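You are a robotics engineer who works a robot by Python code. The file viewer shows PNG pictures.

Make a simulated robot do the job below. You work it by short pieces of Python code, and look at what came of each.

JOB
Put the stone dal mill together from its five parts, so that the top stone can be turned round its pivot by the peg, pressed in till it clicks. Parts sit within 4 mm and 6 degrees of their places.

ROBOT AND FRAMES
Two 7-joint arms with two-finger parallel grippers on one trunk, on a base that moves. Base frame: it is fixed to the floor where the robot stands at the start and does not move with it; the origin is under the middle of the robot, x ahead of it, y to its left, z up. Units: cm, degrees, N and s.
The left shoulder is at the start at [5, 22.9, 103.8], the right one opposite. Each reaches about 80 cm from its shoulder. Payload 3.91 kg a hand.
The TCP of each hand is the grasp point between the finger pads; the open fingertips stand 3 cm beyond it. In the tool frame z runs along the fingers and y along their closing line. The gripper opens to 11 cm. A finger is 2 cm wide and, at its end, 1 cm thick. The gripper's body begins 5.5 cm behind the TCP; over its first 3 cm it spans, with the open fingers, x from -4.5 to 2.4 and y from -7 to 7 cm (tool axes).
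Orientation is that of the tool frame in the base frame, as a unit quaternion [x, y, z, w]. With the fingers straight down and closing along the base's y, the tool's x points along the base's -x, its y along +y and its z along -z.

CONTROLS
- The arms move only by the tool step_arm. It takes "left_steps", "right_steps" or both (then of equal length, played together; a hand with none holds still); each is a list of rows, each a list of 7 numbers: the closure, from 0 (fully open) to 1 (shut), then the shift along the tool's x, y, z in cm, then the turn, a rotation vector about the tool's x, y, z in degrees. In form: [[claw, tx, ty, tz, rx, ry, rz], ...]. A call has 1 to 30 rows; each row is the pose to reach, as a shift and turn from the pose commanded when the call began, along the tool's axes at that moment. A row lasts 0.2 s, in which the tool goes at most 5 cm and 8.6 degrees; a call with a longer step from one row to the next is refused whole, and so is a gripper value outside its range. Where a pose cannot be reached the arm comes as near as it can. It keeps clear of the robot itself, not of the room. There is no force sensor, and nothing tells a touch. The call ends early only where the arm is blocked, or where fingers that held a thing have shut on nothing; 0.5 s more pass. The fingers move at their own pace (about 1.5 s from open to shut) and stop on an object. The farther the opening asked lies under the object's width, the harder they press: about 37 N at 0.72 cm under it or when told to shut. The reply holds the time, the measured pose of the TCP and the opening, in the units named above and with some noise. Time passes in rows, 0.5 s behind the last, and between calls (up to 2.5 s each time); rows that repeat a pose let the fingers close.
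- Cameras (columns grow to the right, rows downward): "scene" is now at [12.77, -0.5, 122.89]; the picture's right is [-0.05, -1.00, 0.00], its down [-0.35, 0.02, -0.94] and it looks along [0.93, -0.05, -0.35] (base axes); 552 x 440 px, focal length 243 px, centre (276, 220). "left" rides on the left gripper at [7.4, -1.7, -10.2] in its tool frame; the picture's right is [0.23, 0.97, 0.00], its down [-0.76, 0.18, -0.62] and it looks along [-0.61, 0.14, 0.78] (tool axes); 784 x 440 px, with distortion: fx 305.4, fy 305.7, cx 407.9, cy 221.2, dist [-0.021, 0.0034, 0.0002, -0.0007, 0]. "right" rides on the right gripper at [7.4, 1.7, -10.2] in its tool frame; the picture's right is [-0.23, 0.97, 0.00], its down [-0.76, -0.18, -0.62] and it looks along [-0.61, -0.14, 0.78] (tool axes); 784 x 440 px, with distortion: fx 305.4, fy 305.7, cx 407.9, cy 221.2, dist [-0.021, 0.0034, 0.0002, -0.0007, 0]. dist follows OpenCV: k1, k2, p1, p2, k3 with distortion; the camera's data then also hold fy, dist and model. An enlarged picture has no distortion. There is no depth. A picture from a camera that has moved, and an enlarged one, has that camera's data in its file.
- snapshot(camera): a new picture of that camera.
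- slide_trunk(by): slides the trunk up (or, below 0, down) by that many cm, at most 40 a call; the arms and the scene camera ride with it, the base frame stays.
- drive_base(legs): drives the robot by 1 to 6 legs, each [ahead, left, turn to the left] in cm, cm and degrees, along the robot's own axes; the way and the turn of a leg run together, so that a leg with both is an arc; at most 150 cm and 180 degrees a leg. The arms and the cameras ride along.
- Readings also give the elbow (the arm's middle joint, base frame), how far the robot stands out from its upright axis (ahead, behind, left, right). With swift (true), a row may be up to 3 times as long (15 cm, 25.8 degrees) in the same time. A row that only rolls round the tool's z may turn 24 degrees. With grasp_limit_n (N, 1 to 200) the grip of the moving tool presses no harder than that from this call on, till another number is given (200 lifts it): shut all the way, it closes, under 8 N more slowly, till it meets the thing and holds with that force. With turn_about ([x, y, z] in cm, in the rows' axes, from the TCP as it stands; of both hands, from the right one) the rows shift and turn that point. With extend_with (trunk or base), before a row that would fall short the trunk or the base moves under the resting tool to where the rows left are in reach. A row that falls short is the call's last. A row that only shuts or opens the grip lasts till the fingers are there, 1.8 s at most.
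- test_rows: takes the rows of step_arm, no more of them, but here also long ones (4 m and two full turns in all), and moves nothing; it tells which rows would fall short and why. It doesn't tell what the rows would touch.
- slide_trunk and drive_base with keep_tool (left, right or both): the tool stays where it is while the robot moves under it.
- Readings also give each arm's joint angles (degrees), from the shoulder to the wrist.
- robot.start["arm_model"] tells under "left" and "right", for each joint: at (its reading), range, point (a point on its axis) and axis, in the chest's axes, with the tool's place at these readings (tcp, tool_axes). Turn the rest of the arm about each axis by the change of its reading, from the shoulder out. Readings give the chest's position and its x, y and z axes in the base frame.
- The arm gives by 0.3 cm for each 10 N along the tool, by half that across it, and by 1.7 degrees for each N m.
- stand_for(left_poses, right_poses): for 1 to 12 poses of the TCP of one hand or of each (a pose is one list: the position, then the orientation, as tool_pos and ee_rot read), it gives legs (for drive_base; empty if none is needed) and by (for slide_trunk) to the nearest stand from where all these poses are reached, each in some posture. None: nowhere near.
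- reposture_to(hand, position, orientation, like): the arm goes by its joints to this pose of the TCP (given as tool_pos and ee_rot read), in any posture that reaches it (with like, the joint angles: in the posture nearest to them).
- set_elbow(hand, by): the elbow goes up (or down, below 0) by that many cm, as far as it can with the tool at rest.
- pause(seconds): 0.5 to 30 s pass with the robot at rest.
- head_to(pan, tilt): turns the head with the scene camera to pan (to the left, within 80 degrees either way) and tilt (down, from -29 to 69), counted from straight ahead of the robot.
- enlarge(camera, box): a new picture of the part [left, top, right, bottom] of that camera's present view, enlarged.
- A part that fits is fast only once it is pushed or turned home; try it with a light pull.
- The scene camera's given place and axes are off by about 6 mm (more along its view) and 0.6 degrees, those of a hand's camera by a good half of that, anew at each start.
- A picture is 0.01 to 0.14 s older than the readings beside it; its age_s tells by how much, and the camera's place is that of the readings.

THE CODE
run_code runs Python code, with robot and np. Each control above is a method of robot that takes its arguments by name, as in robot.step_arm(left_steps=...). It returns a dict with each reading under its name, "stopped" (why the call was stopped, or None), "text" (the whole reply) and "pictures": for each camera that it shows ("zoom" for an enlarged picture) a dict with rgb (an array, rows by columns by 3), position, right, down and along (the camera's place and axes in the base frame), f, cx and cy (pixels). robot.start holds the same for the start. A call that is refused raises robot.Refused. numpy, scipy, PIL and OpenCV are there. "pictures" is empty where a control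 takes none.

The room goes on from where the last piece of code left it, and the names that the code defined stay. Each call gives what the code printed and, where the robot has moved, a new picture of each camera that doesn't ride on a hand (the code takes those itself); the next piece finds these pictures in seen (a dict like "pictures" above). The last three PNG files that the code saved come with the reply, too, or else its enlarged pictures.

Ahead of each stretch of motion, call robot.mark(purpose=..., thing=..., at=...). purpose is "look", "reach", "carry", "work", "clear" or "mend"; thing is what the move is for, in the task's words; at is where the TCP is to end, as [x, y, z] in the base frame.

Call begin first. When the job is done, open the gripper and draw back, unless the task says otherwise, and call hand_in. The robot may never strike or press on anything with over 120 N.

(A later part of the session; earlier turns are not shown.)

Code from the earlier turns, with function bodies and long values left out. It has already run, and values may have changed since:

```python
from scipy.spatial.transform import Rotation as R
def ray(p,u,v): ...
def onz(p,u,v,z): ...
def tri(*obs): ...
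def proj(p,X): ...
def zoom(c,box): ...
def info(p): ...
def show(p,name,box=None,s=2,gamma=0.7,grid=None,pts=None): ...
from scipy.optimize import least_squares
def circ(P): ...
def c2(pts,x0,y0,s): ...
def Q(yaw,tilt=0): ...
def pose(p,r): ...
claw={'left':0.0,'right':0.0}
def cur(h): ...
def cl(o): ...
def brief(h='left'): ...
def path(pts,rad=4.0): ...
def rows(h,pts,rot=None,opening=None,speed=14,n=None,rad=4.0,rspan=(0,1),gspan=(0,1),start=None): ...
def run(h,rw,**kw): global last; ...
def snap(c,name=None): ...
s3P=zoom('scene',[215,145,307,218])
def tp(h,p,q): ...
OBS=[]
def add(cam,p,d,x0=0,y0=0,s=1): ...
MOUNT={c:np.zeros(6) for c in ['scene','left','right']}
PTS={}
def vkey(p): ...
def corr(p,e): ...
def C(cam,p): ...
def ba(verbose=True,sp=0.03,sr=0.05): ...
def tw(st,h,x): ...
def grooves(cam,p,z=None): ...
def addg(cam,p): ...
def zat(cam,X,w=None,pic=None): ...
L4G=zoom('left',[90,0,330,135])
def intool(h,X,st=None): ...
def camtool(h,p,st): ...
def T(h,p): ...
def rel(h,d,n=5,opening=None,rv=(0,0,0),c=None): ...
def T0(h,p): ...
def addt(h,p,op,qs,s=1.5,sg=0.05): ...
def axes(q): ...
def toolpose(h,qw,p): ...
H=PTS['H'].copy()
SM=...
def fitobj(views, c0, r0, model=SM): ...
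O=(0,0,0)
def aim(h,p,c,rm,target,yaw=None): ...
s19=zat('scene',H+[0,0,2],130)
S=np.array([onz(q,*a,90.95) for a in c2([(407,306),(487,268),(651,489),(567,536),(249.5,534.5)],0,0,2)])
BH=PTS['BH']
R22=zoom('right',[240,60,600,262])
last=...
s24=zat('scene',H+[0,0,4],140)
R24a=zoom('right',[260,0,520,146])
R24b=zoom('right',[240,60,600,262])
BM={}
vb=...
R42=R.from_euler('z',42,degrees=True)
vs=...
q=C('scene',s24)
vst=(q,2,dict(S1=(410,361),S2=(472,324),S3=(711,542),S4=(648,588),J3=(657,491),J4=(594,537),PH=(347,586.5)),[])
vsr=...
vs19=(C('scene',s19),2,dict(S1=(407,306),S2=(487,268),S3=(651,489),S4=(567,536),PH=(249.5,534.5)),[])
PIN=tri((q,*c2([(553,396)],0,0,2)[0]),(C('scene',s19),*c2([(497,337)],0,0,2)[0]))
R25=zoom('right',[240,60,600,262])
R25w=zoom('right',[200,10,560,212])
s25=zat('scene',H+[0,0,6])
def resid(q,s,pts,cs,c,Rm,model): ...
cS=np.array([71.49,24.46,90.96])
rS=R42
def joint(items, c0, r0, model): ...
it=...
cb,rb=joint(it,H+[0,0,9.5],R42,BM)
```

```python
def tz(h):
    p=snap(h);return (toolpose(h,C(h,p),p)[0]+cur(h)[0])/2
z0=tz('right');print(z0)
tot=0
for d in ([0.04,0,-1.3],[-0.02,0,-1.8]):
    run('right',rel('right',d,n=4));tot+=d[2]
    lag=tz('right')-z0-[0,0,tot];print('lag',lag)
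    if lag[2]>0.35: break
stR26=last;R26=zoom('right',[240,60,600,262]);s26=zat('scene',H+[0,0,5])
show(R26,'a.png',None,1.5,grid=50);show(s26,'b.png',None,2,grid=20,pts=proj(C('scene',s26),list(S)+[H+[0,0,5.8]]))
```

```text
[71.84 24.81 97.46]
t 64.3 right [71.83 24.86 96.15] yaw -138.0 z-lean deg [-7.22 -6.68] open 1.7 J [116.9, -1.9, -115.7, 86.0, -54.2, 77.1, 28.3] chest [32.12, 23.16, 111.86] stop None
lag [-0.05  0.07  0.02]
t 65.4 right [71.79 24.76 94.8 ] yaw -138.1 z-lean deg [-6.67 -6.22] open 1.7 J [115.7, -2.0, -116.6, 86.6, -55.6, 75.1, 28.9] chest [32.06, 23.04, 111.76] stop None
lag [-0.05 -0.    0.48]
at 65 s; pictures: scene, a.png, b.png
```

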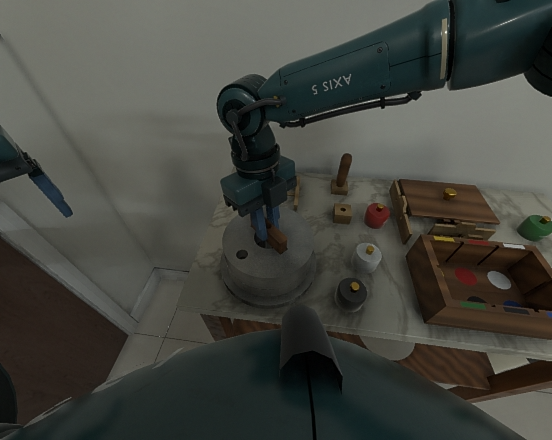

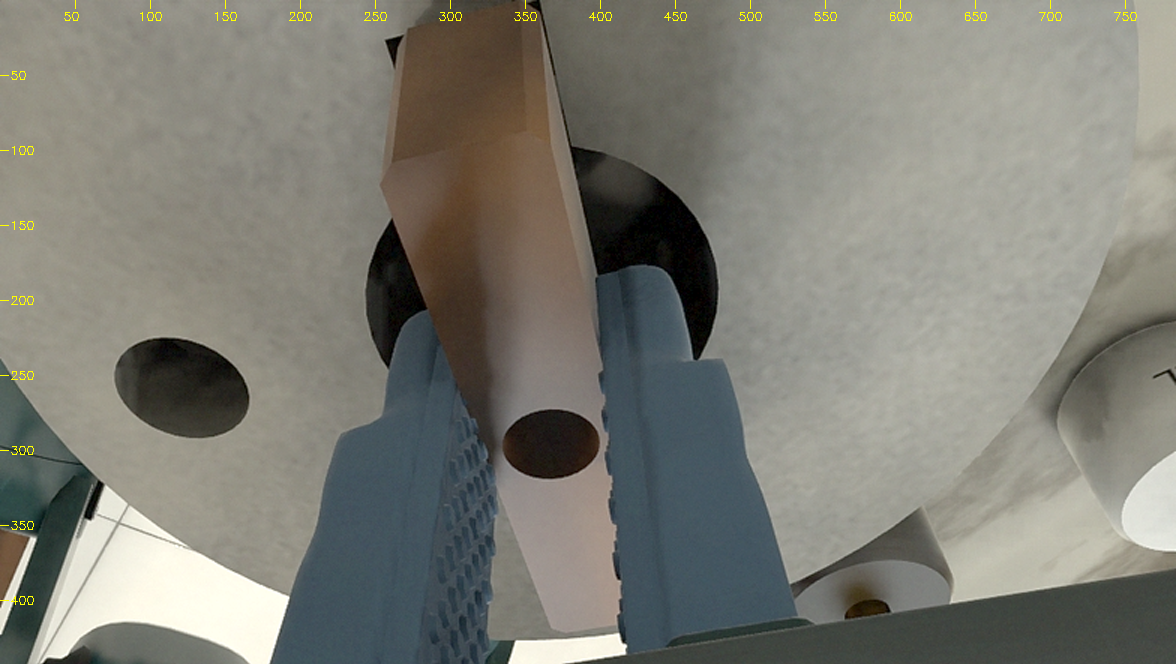

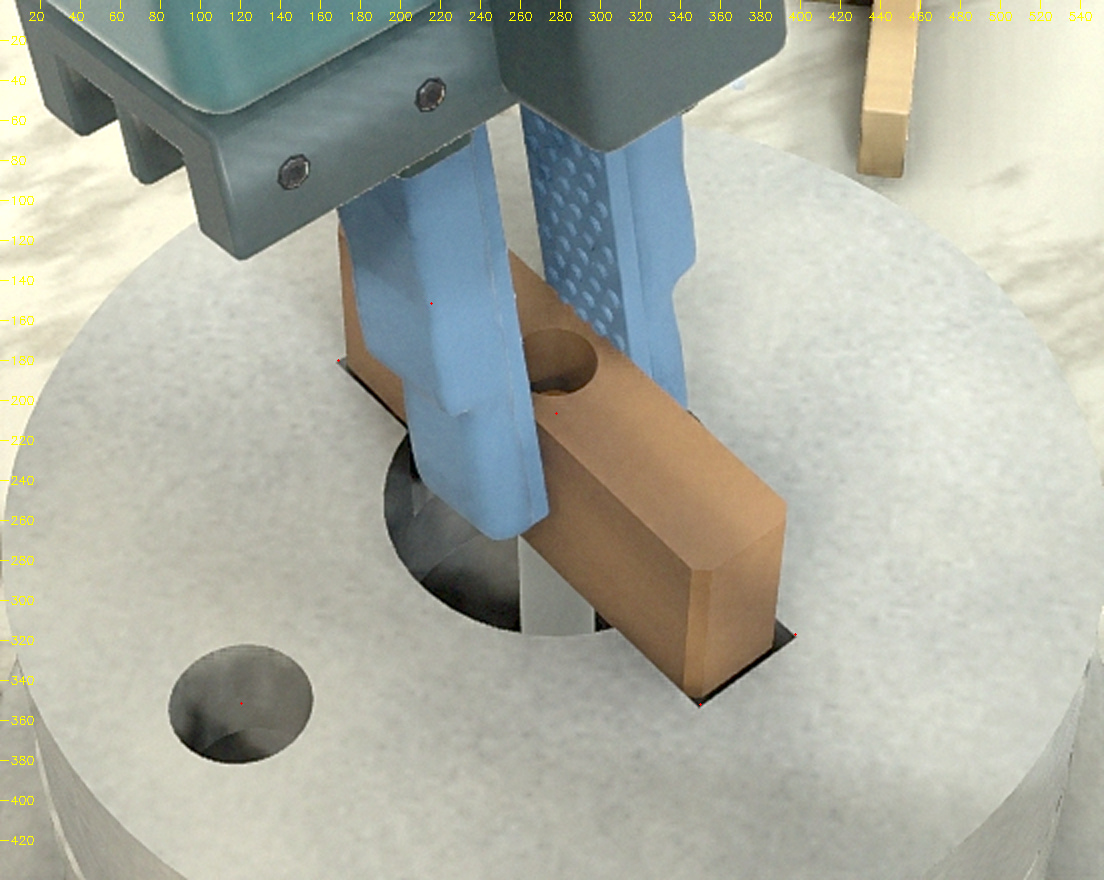

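```python
R26z=zoom('right',[320,35,451,109]);show(R26z,'a.png',None,1.5,grid=50)
```

```text
at 65 s; pictures: a.png
```

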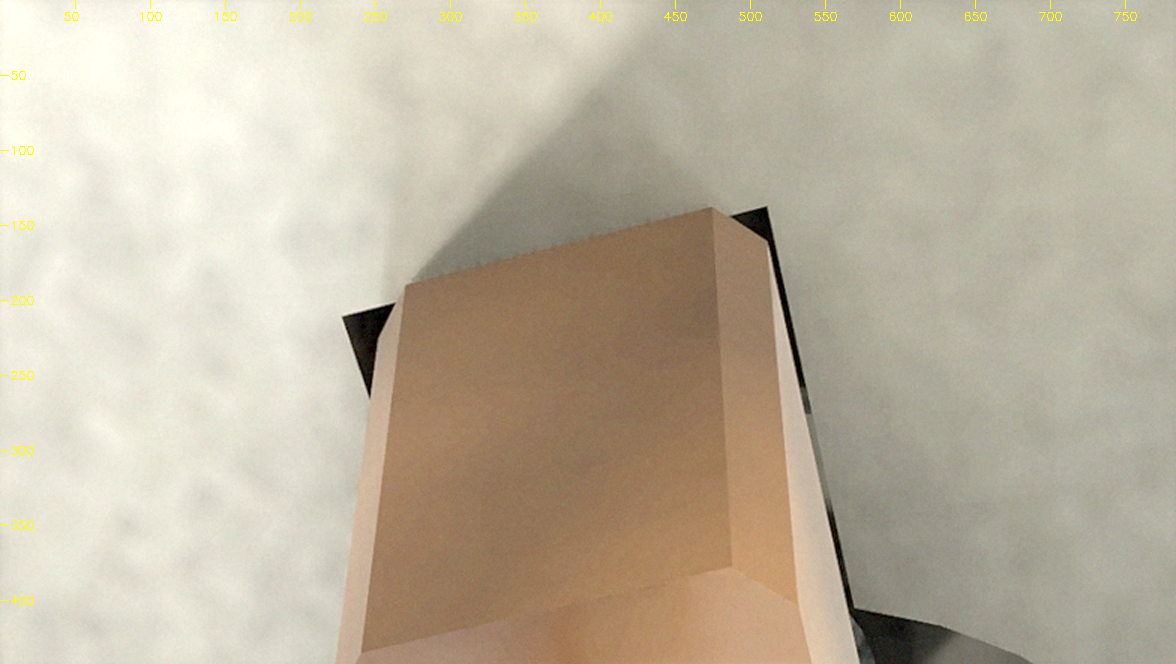

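```python
def relrows(h,ds,c=None):
    q0=cur(h)[1].inv()
    return [[claw[h] if c is None else c]+[float(x) for x in q0.apply(d)]+[0,0,0] for d in ds]
sh=R42.apply([-0.17,0.03,0])
z1=tz('right')
run('right',relrows('right',[sh*0.4+[0,0,0.5],sh+[0,0,0.6],sh+[0,0,0.3],sh+[0,0,-0.2]]));tot-=0.2
lag=tz('right')-z0-[0,0,tot];print('lag',lag)
R27z=zoom('right',[320,35,451,109]);show(R27z,'a.png',None,1.5,grid=50)
s27=zat('scene',H+[0,0,5]);show(s27,'b.png',None,2,grid=20,pts=proj(C('scene',s27),list(S)+[H+[0,0,5.8]]))
```

```text
t 66.6 right [71.71 24.82 94.14] yaw -137.9 z-lean deg [-7.13 -6.9 ] open 1.7 J [115.0, -2.4, -117.0, 86.6, -55.8, 75.1, 29.0] chest [32.18, 23.16, 111.73] stop None
lag [-0.12  0.06  0.01]
at 67 s; pictures: scene, a.png, b.png
```

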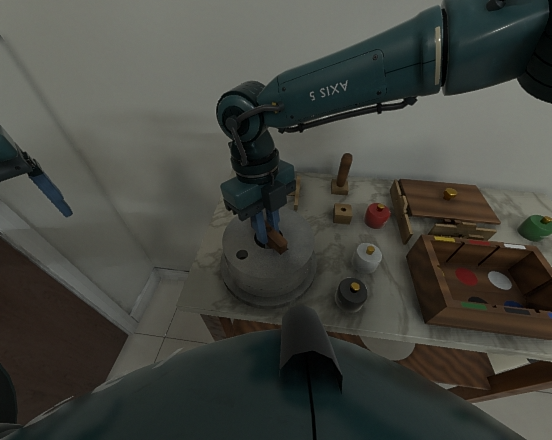

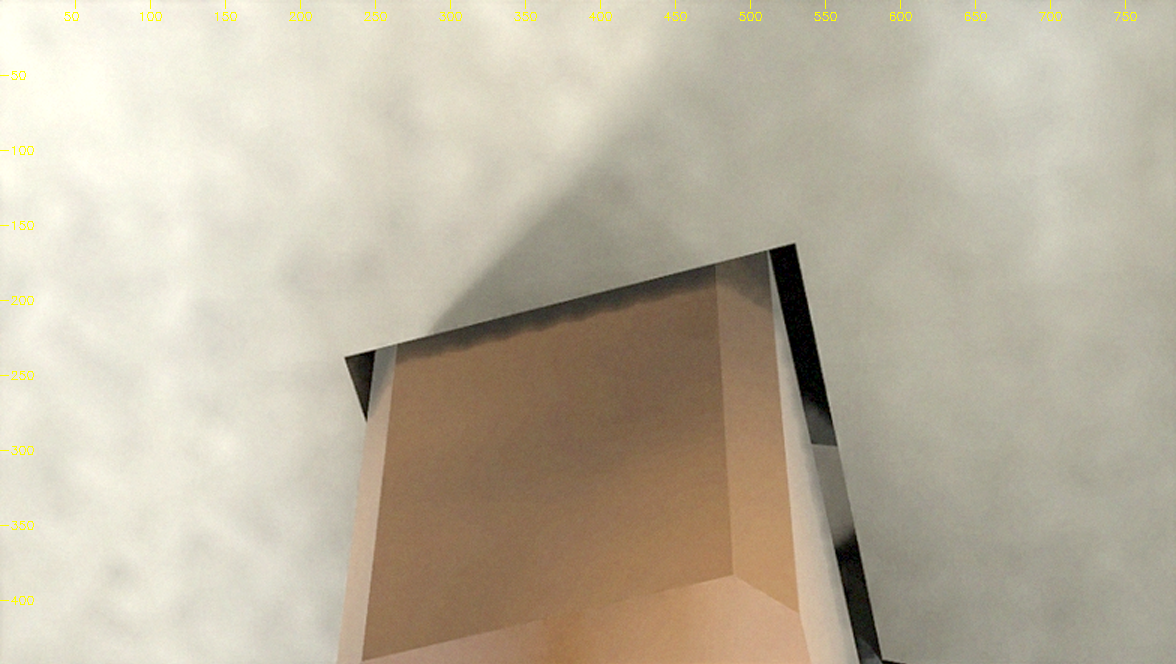

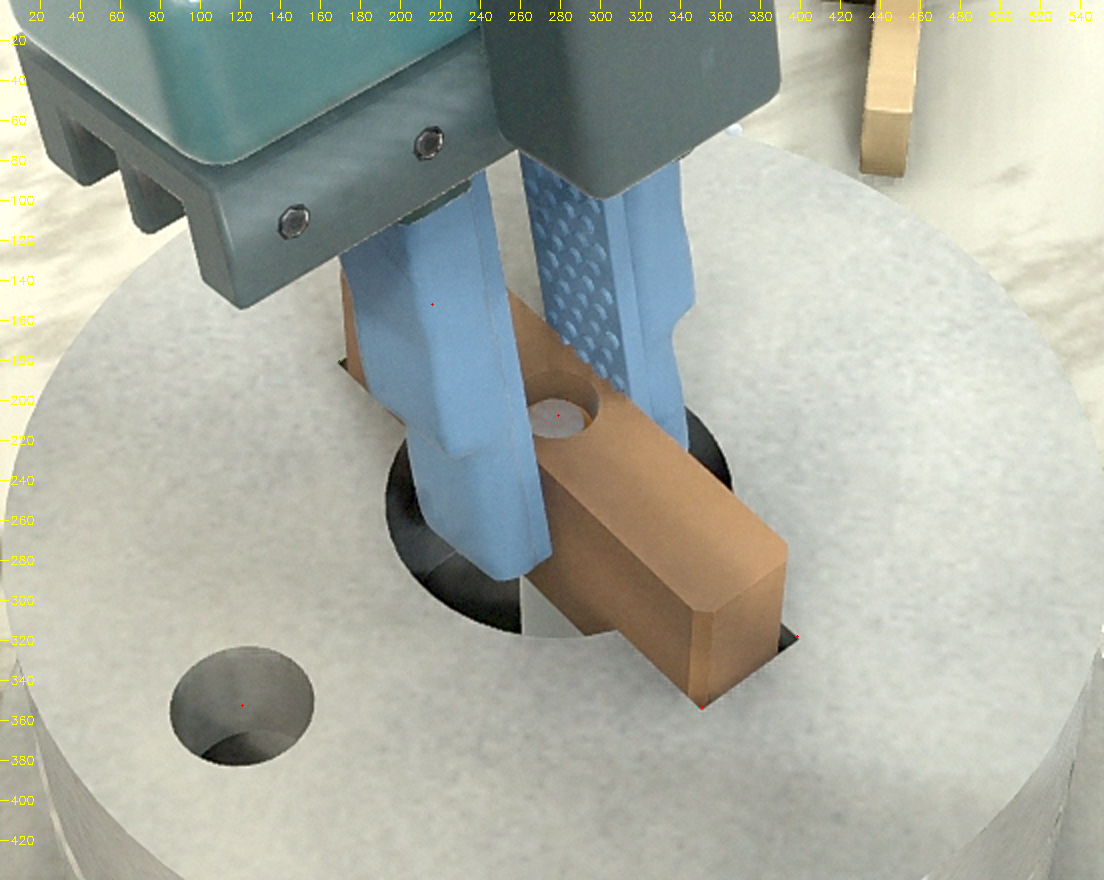

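```python
robot.mark(purpose='work',thing='wooden bridge',at=[71.7,24.8,92.9])
run('right',rel('right',[0.01,-0.02,-1.85],n=4));tot-=1.85
lag=tz('right')-z0-[0,0,tot];print('lag',lag)
R28=zoom('right',[240,40,600,242]);show(R28,'a.png',None,1.5,grid=50)
s28=zat('scene',H+[0,0,5]);show(s28,'b.png',None,2,grid=20,pts=proj(C('scene',s28),list(S)+[H+[0,0,5.8]]))
s28G=zat('scene',[95.5,5.8,87]);show(s28G,'c.png',None,2,grid=20)
```

```text
t 67.7 right [71.89 24.77 92.92] yaw -138.2 z-lean deg [-7.83 -7.02] open 1.7 J [113.4, -3.0, -117.9, 85.9, -56.4, 74.4, 29.0] chest [32.14, 23.2, 111.75] stop None
lag [-0.01  0.04  0.59]
at 68 s; pictures: scene, a.png, b.png, c.png
```

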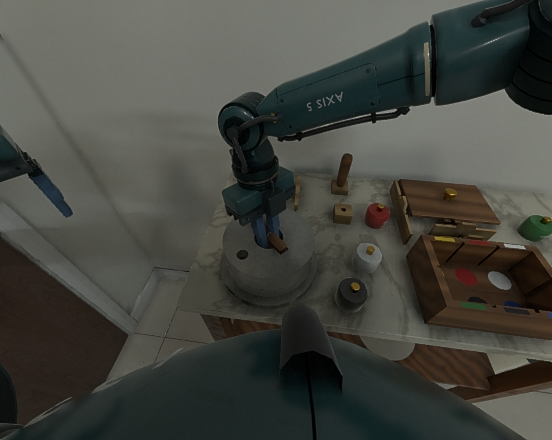

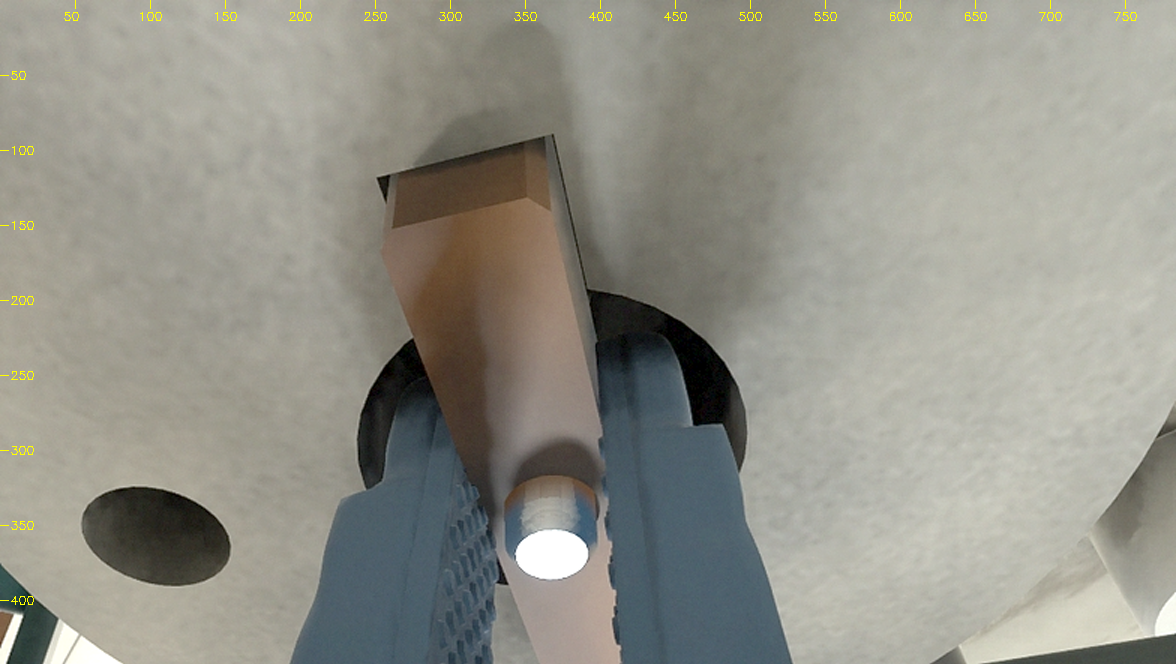

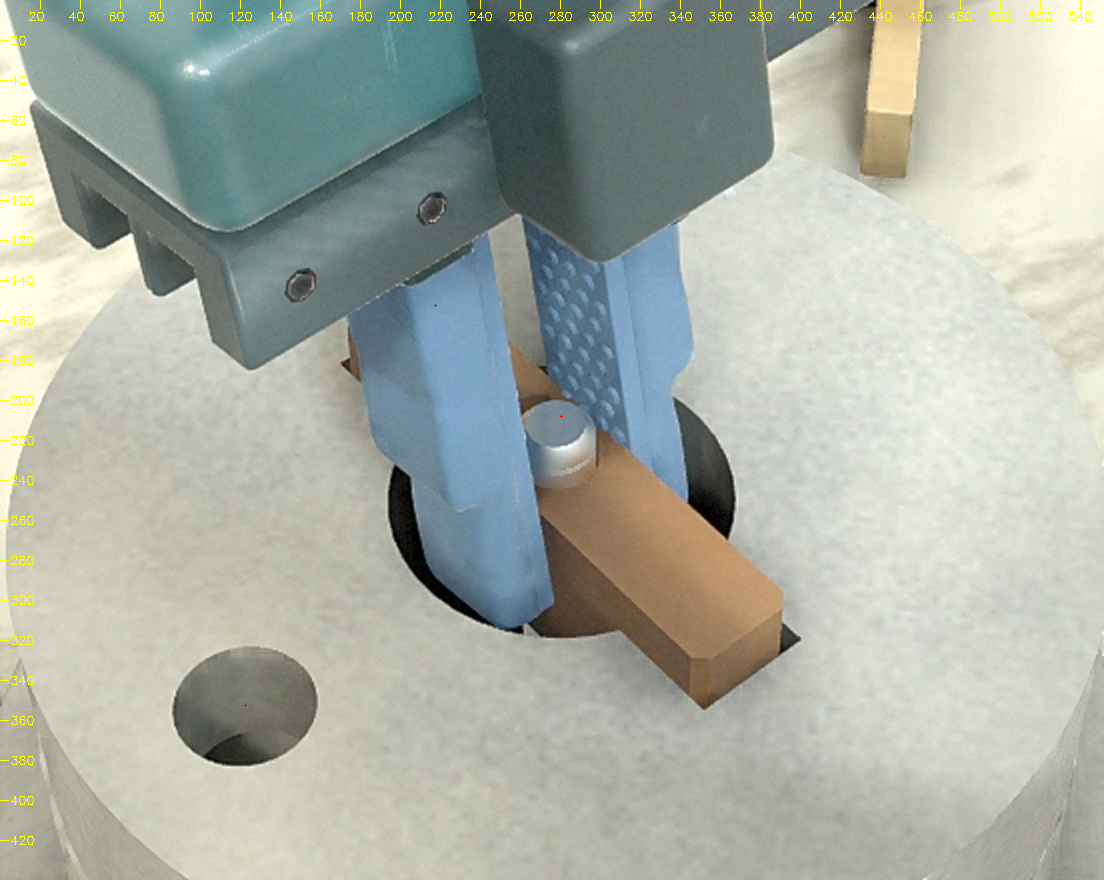

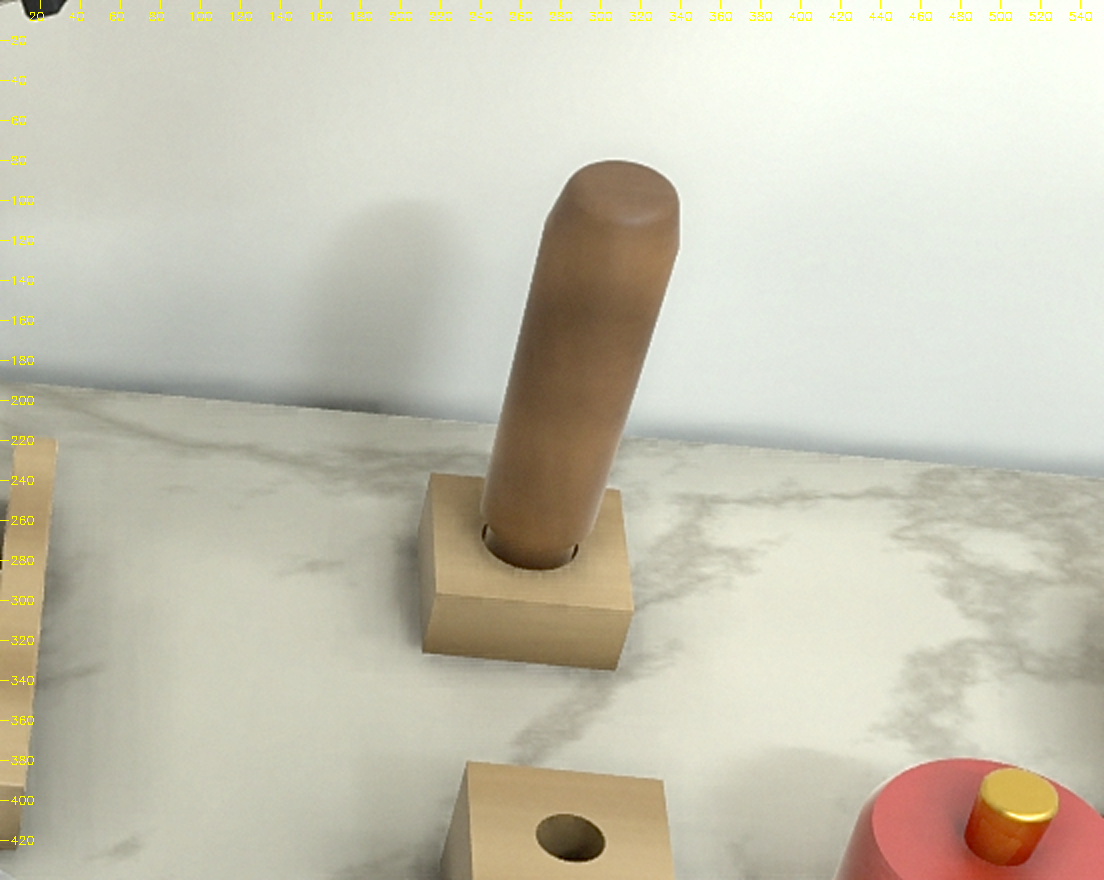

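```python
add('scene',s28G,dict(GT=(622,191),gNL=(436,592),gNR=(634,610),gFL=(431,473),gFR=(620,490)),0,0,2)
add('scene',s3P,dict(GT=(591,64),gNR=(682,483),gFL=(523,350),gFR=(705,365)),0,0,2)
add('left',L4G,dict(gNR=(948,153),gNL=(912,481)),0,0,1.5)
for n in ['GT','gNL','gNR','gFL','gFR']:
    PTS[n]=tri(*[(C(o[0],o[1]),o[3],o[4]) for o in OBS if o[2]==n])[0];print(n,PTS[n])
PG=np.mean([PTS[n] for n in ['gNL','gNR','gFL','gFR']],0);print(PG)
robot.mark(purpose='clear',thing='wooden bridge',at=[71.8,24.8,100])
run('right',relrows('right',[[0,0,0.55]])+relrows('right',[[0,0,0.55]],cl(2.4)))
QG=Q(-15,7);GG=np.array([PG[0],PG[1],90.5])-0.8*QG.apply([0,0,1])
robot.mark(purpose='reach',thing='peg',at=[float(x) for x in GG])
p0,q0=cur('right')
rw=rows('right',[p0+[0,0,9],[GG[0]-4,GG[1]+3,101],GG+[0,0,6.2]],QG,opening=5.5,n=30,rad=4,rspan=(0.12,0.86),gspan=(0.15,0.6))
print(np.abs(np.diff(np.array(rw)[:,6])).max(),np.linalg.norm(np.diff(np.array(rw)[:,4:],axis=0),axis=1).max())
s29=zat('scene',H+[0,0,5]);show(s29,'b.png',None,2,grid=20,pts=proj(C('scene',s29),list(S)+[H+[0,0,5.8]]))
print(robot.test_rows(right_steps=rw)['text'])
```

```text
GT [96.25  5.69 92.97]
gNL [94.21  8.11 83.81]
gNR [93.74  3.71 83.81]
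gFL [98.62  7.62 83.77]
gFR [98.14  3.25 83.79]
[96.18  5.67 83.8 ]
t 68.4 right [71.57 24.72 92.87] yaw -138.3 z-lean deg [-7.21 -6.41] open 2.38 J [113.8, -2.4, -117.9, 87.2, -56.9, 73.4, 29.6] chest [32.17, 23.17, 111.71] stop None
8.228087219287985 8.316929704767015
every row is in reach
at 68 s; pictures: scene, b.png
```

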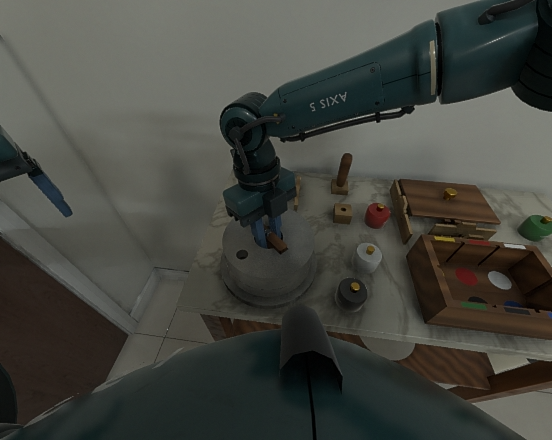

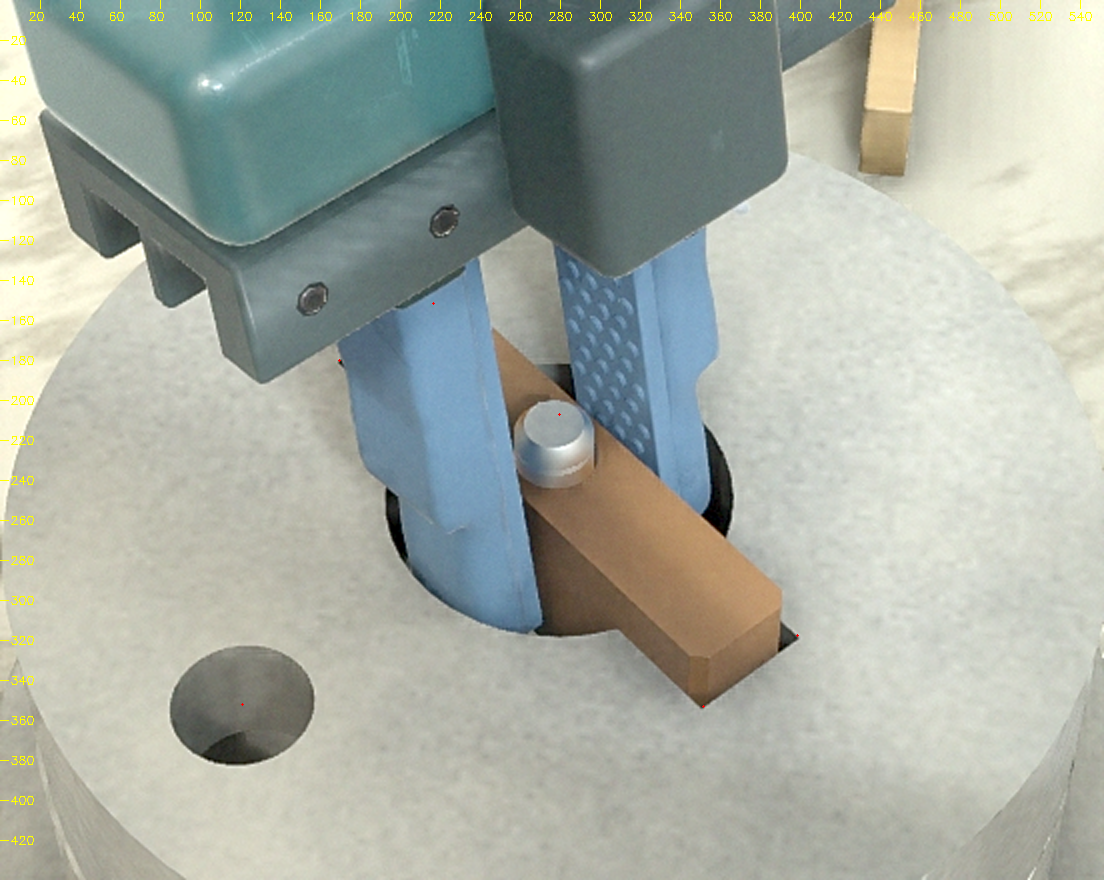

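```python
run('right',rw)
stR30=last;R30=zoom('right',[240,20,600,222]);s30=zat('scene',PG+[0,0,6]);s30H=zat('scene',H+[0,0,2],140)
show(R30,'a.png',None,1.5,grid=50,pts=proj(C('right',R30),[PTS[n] for n in ['GT','gNL','gNR','gFL','gFR']]));show(s30,'b.png',None,2,grid=20);show(s30H,'c.png',None,2,grid=20,pts=proj(C('scene',s30H),list(S)+[H+[0,0,5.8]]))
tp_,tq=toolpose('right',C('right',R30),R30);print(tp_,GG)
```

```text
t 74.8 right [96.36  5.89 97.57] yaw -15.0 z-lean deg [ 6.67 -1.91] open 5.5 J [99.5, 7.7, -105.2, 38.0, -77.9, 83.8, -139.8] chest [32.17, 23.17, 111.72] stop None
[96.13  5.89 97.62] [96.08  5.7  91.29]
at 75 s; pictures: scene, a.png, b.png, c.png
```

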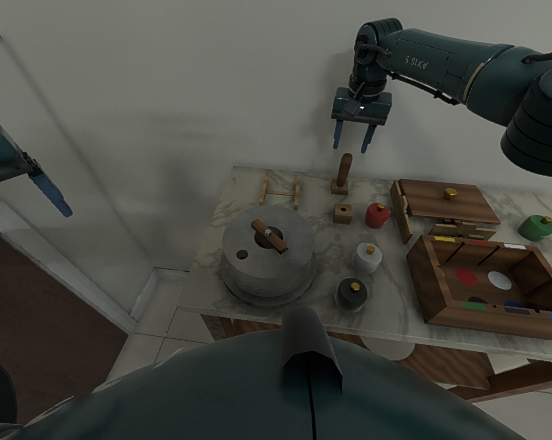

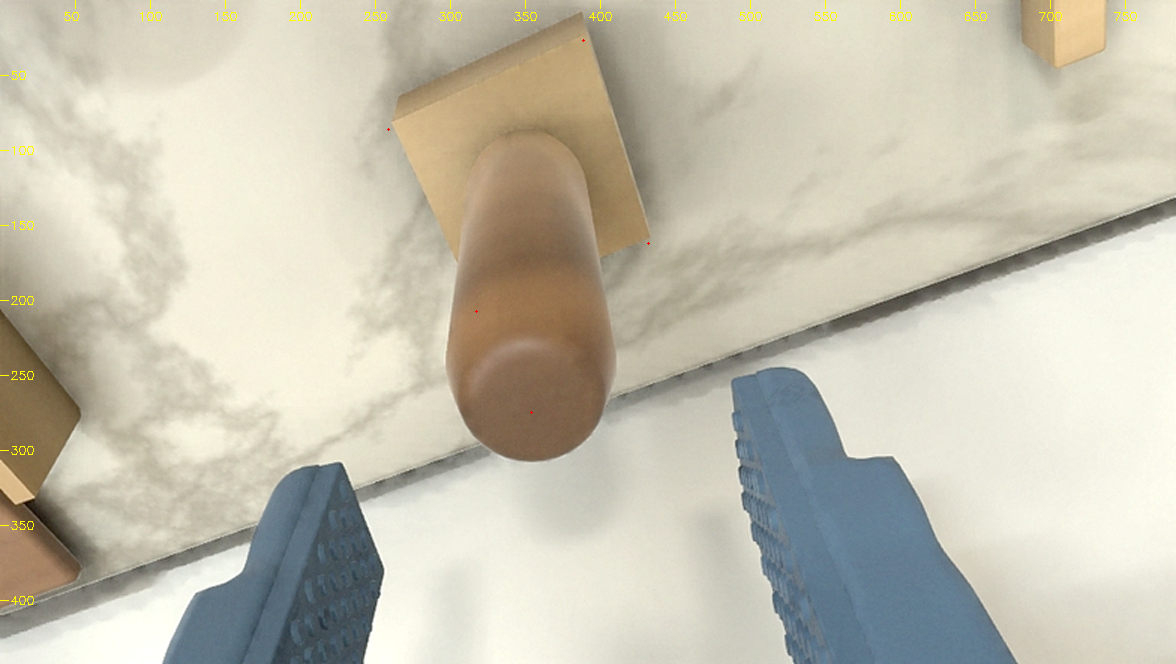

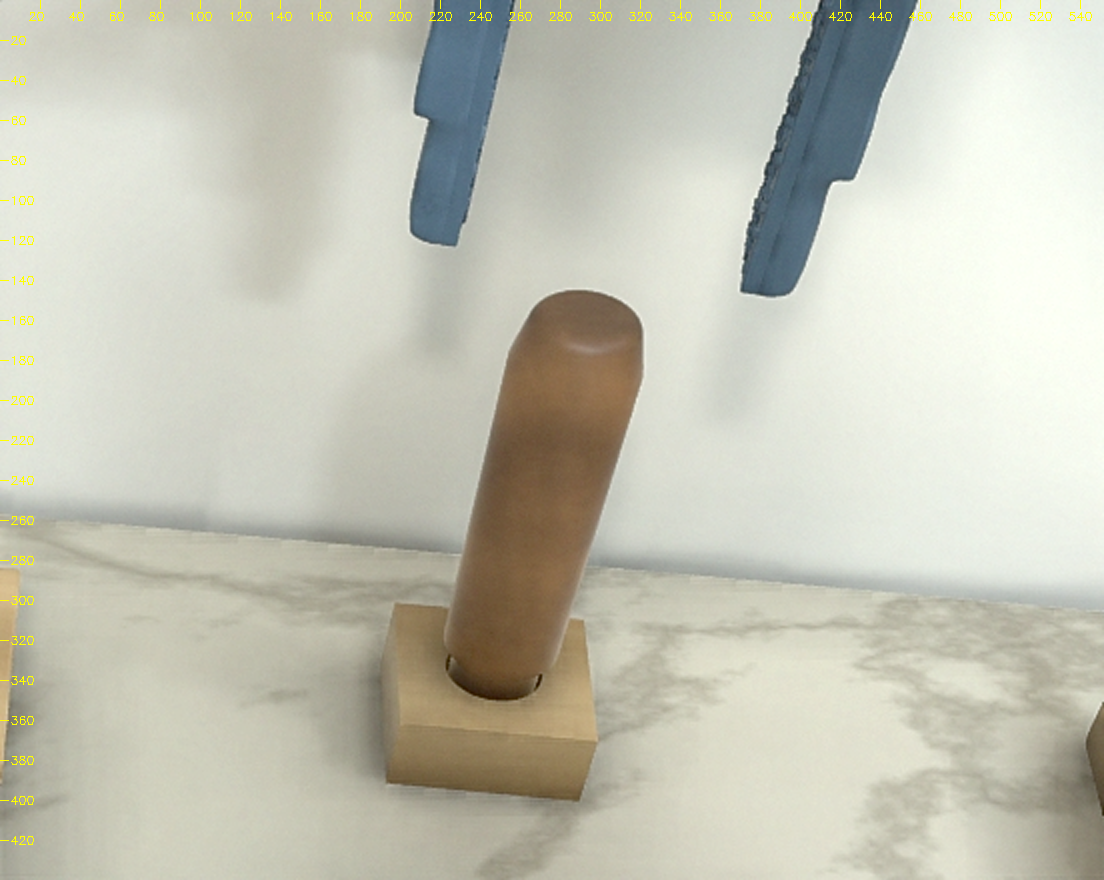

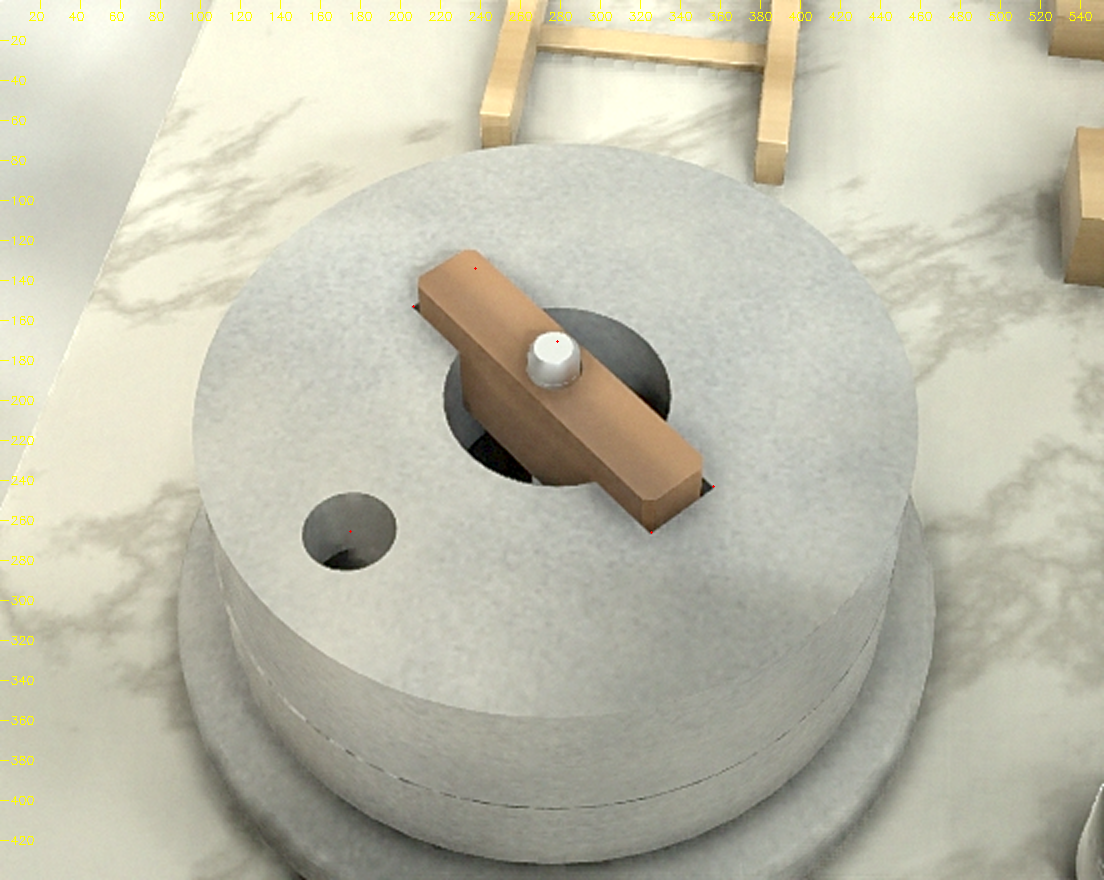

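```python
GG=np.array([PG[0],PG[1],89.9])-0.6*QG.apply([0,0,1])
run('right',rel('right',GG-np.array([96.24,5.82,97.6]),n=6,opening=4.0))
stR31=last;R31=zoom('right',[240,60,600,262]);s31=zat('scene',PG+[0,0,6])
show(R31,'a.png',None,1.5,grid=50,pts=proj(C('right',R31),[PTS[n] for n in ['GT','gNL','gNR','gFL','gFR']]));show(s31,'b.png',None,2,grid=20)
tp_,tq=toolpose('right',C('right',R31),R31);print(tp_,GG)
```

```text
t 76.5 right [96.33  5.74 90.46] yaw -15.0 z-lean deg [ 6.54 -2.01] open 4.13 J [93.0, 8.1, -106.5, 39.0, -80.2, 77.2, -138.8] chest [32.17, 23.17, 111.72] stop None
[96.2   5.78 90.41] [96.11  5.69 90.5 ]
at 76 s; pictures: scene, a.png, b.png
```

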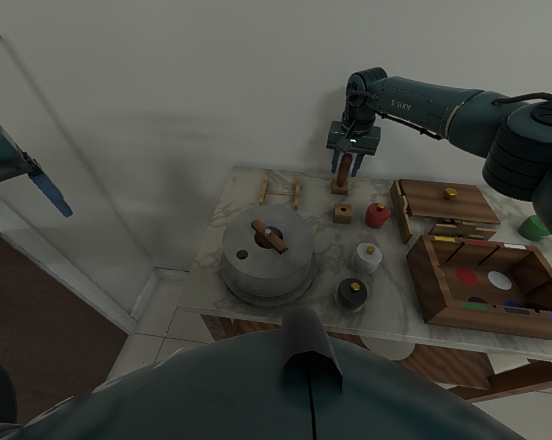

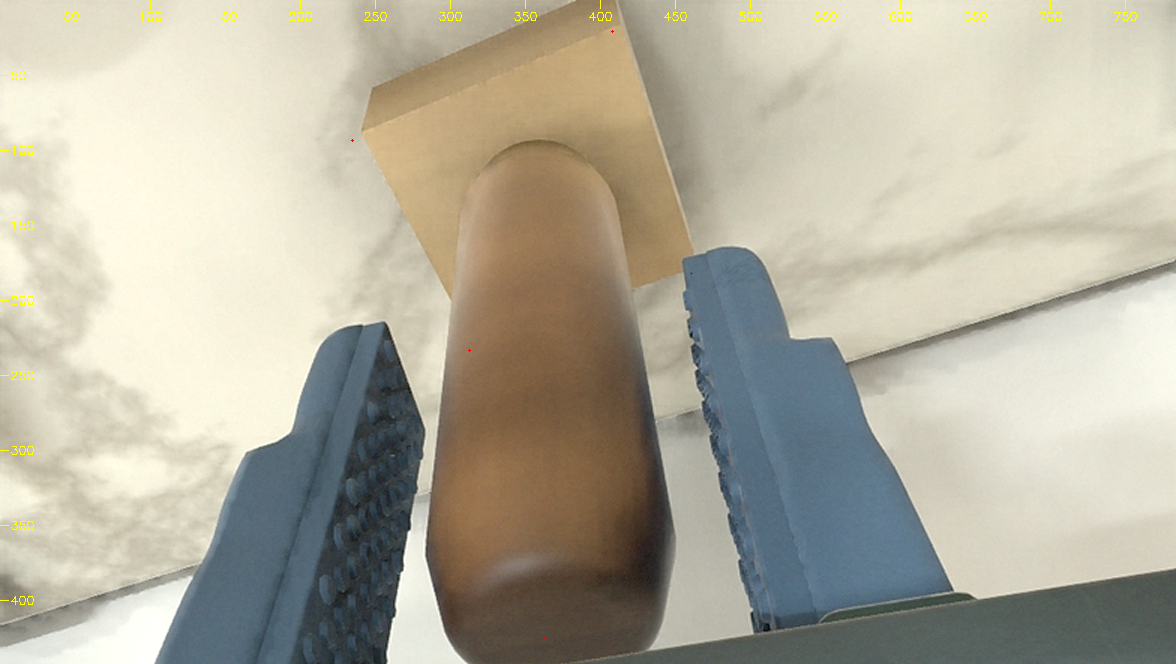

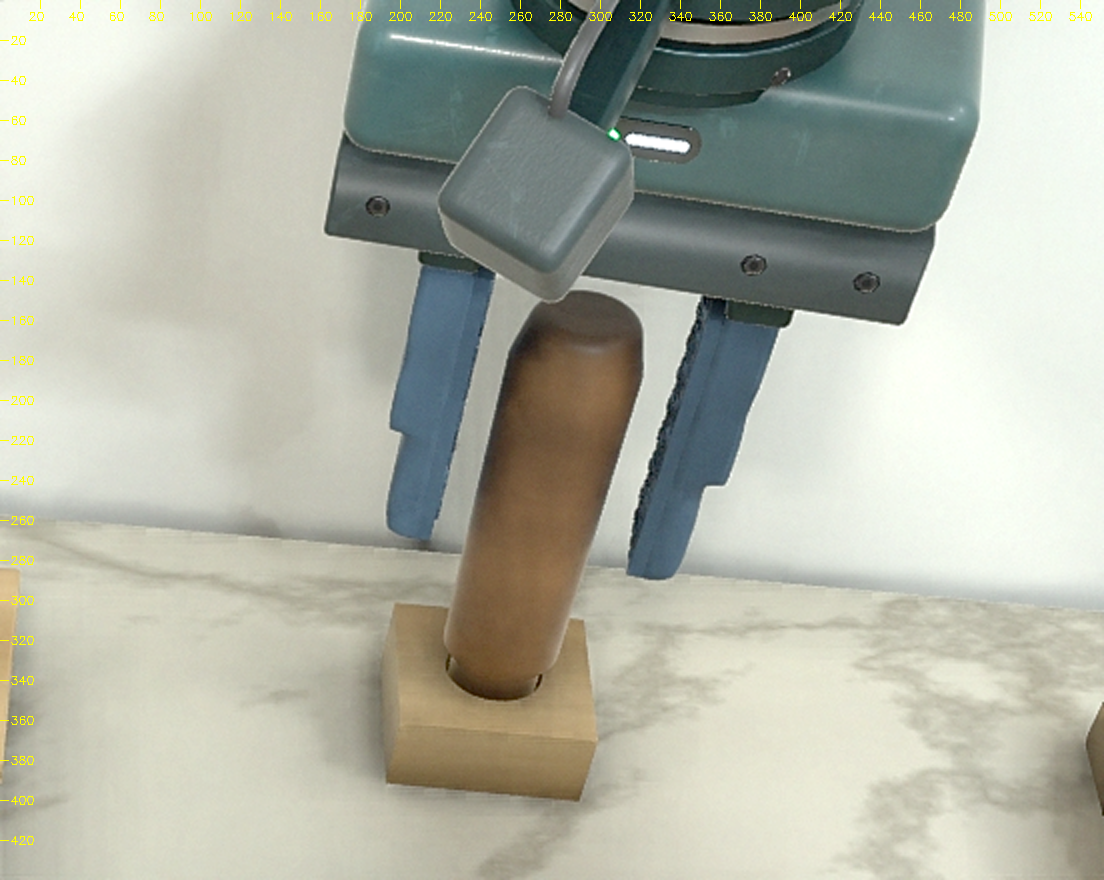

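```python
run('right',[[cl(3.6),0.2,0,0,0,0,0],[1,0.2,0,0,0,0,0]])
R32=zoom('right',[240,60,600,262]);stR32=last;zg=tz('right')
PHw=cS+R42.apply([0,6.0,0]);print(PHw,S[4])
robot.mark(purpose='carry',thing='peg',at=[float(PHw[0]),float(PHw[1]),98.0])
p0,q0=cur('right');d=PHw-PG;d[2]=0
rw=rows('right',[p0+[0,0,7],p0+d*0.35+[0,0,13],p0+d+[0,0,12.8],p0+d+[0,0,10]],q0,n=20,rad=4)
t=robot.test_rows(right_steps=rw)['text'];print(t)
if 'every row' in t and 2.2<last['right_opening']<3: run('right',rw)
stR33=last;R33=zoom('right',[240,10,600,212]);s33=zat('scene',PHw+[0,0,2])
show(R33,'a.png',None,1.5,grid=50,pts=proj(C('right',R33),list(S)));show(s33,'b.png',None,2,grid=20,pts=proj(C('scene',s33),list(S)+[PHw+[0,0,k] for k in range(8)]))
```

```text
t 77.2 right [96.01  5.82 90.37] yaw -15.0 z-lean deg [ 6.54 -2.01] open 2.61 J [93.2, 8.8, -106.6, 40.4, -80.4, 77.0, -138.0] chest [32.18, 23.17, 111.72] stop None
[67.48 28.92 90.96] [67.44 28.9  90.95]
every row is in reach
t 81.7 right [ 67.25  28.93 100.43] yaw -15.0 z-lean deg [ 6.54 -2.01] open 2.61 J [117.0, -0.4, -100.2, 99.7, -71.1, 78.4, -73.1] chest [32.17, 23.15, 111.63] stop None
at 82 s; pictures: scene, a.png, b.png
```

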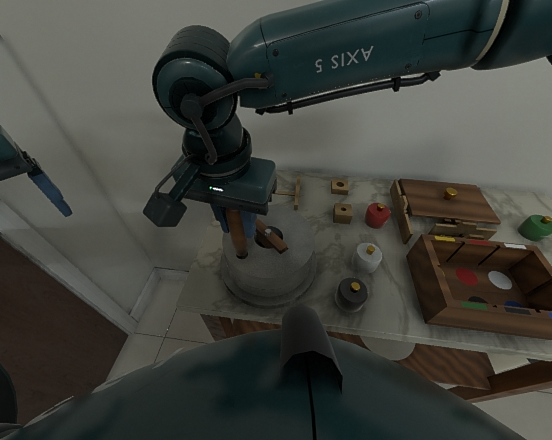

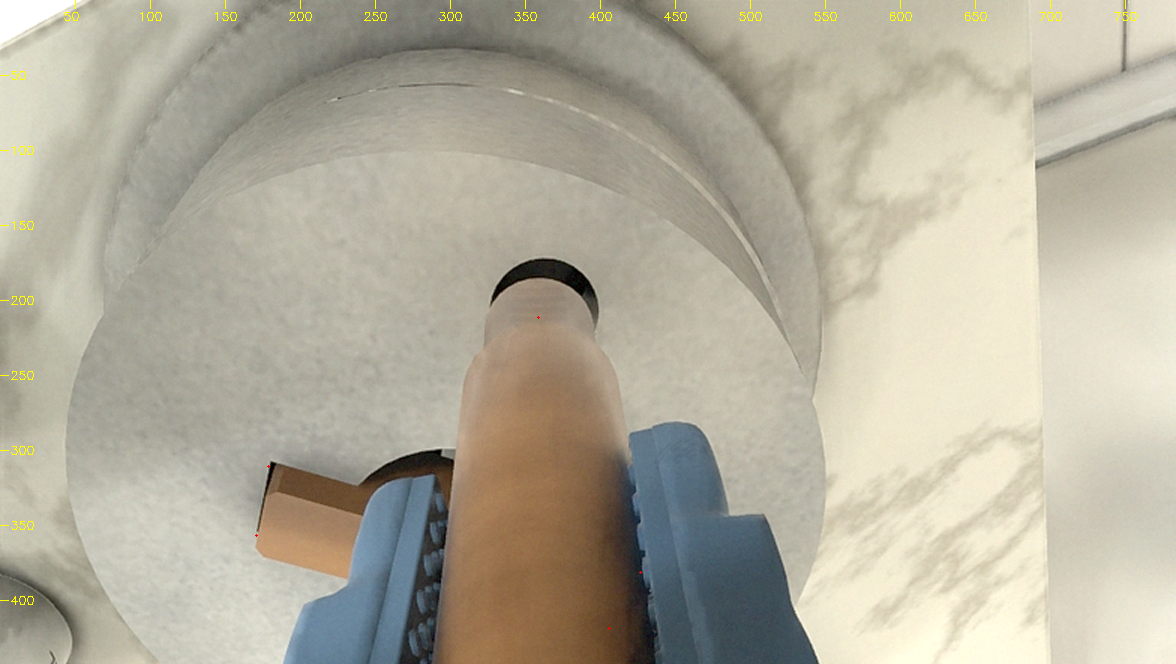

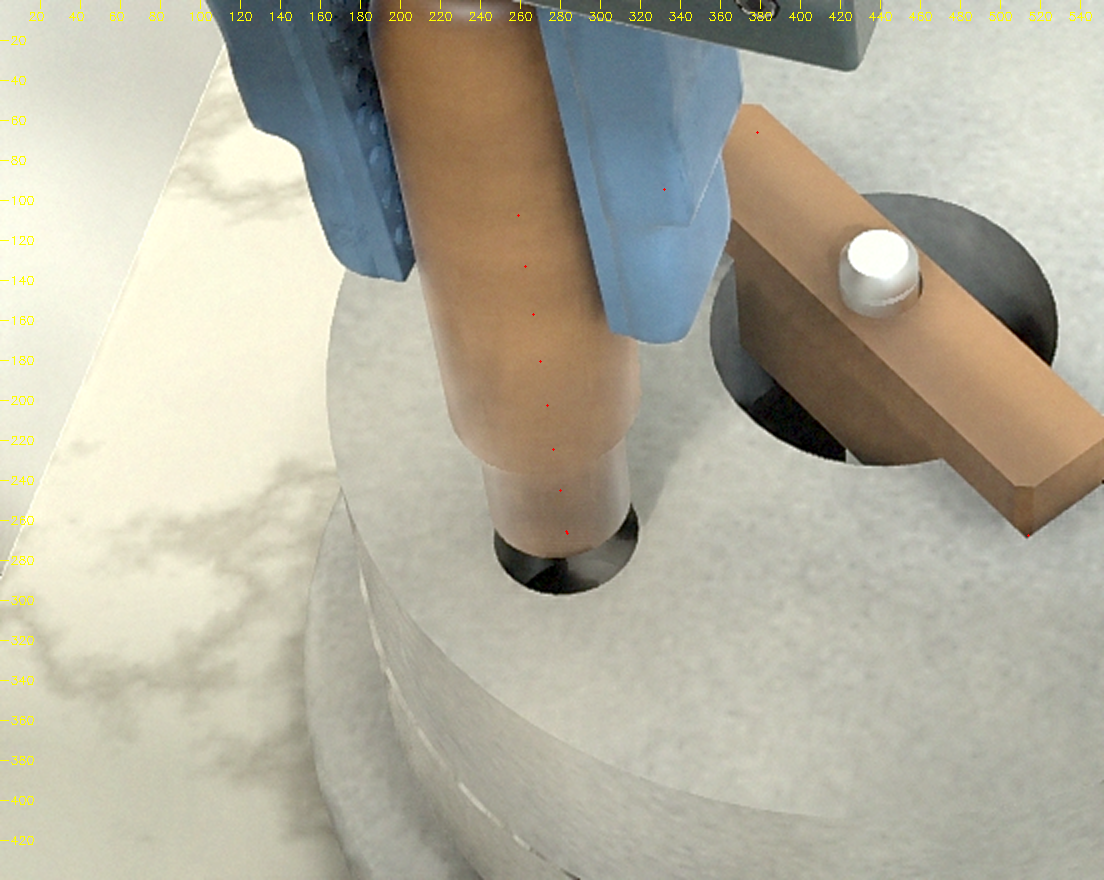

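```python
R33z=zoom('right',[340,78,471,152]);show(R33z,'a.png',None,1.5,grid=50,gamma=1.3)
show(s33,'b.png',[200,180,360,310],6,grid=20,gamma=1.3)
```

```text
at 82 s; pictures: a.png, b.png
```

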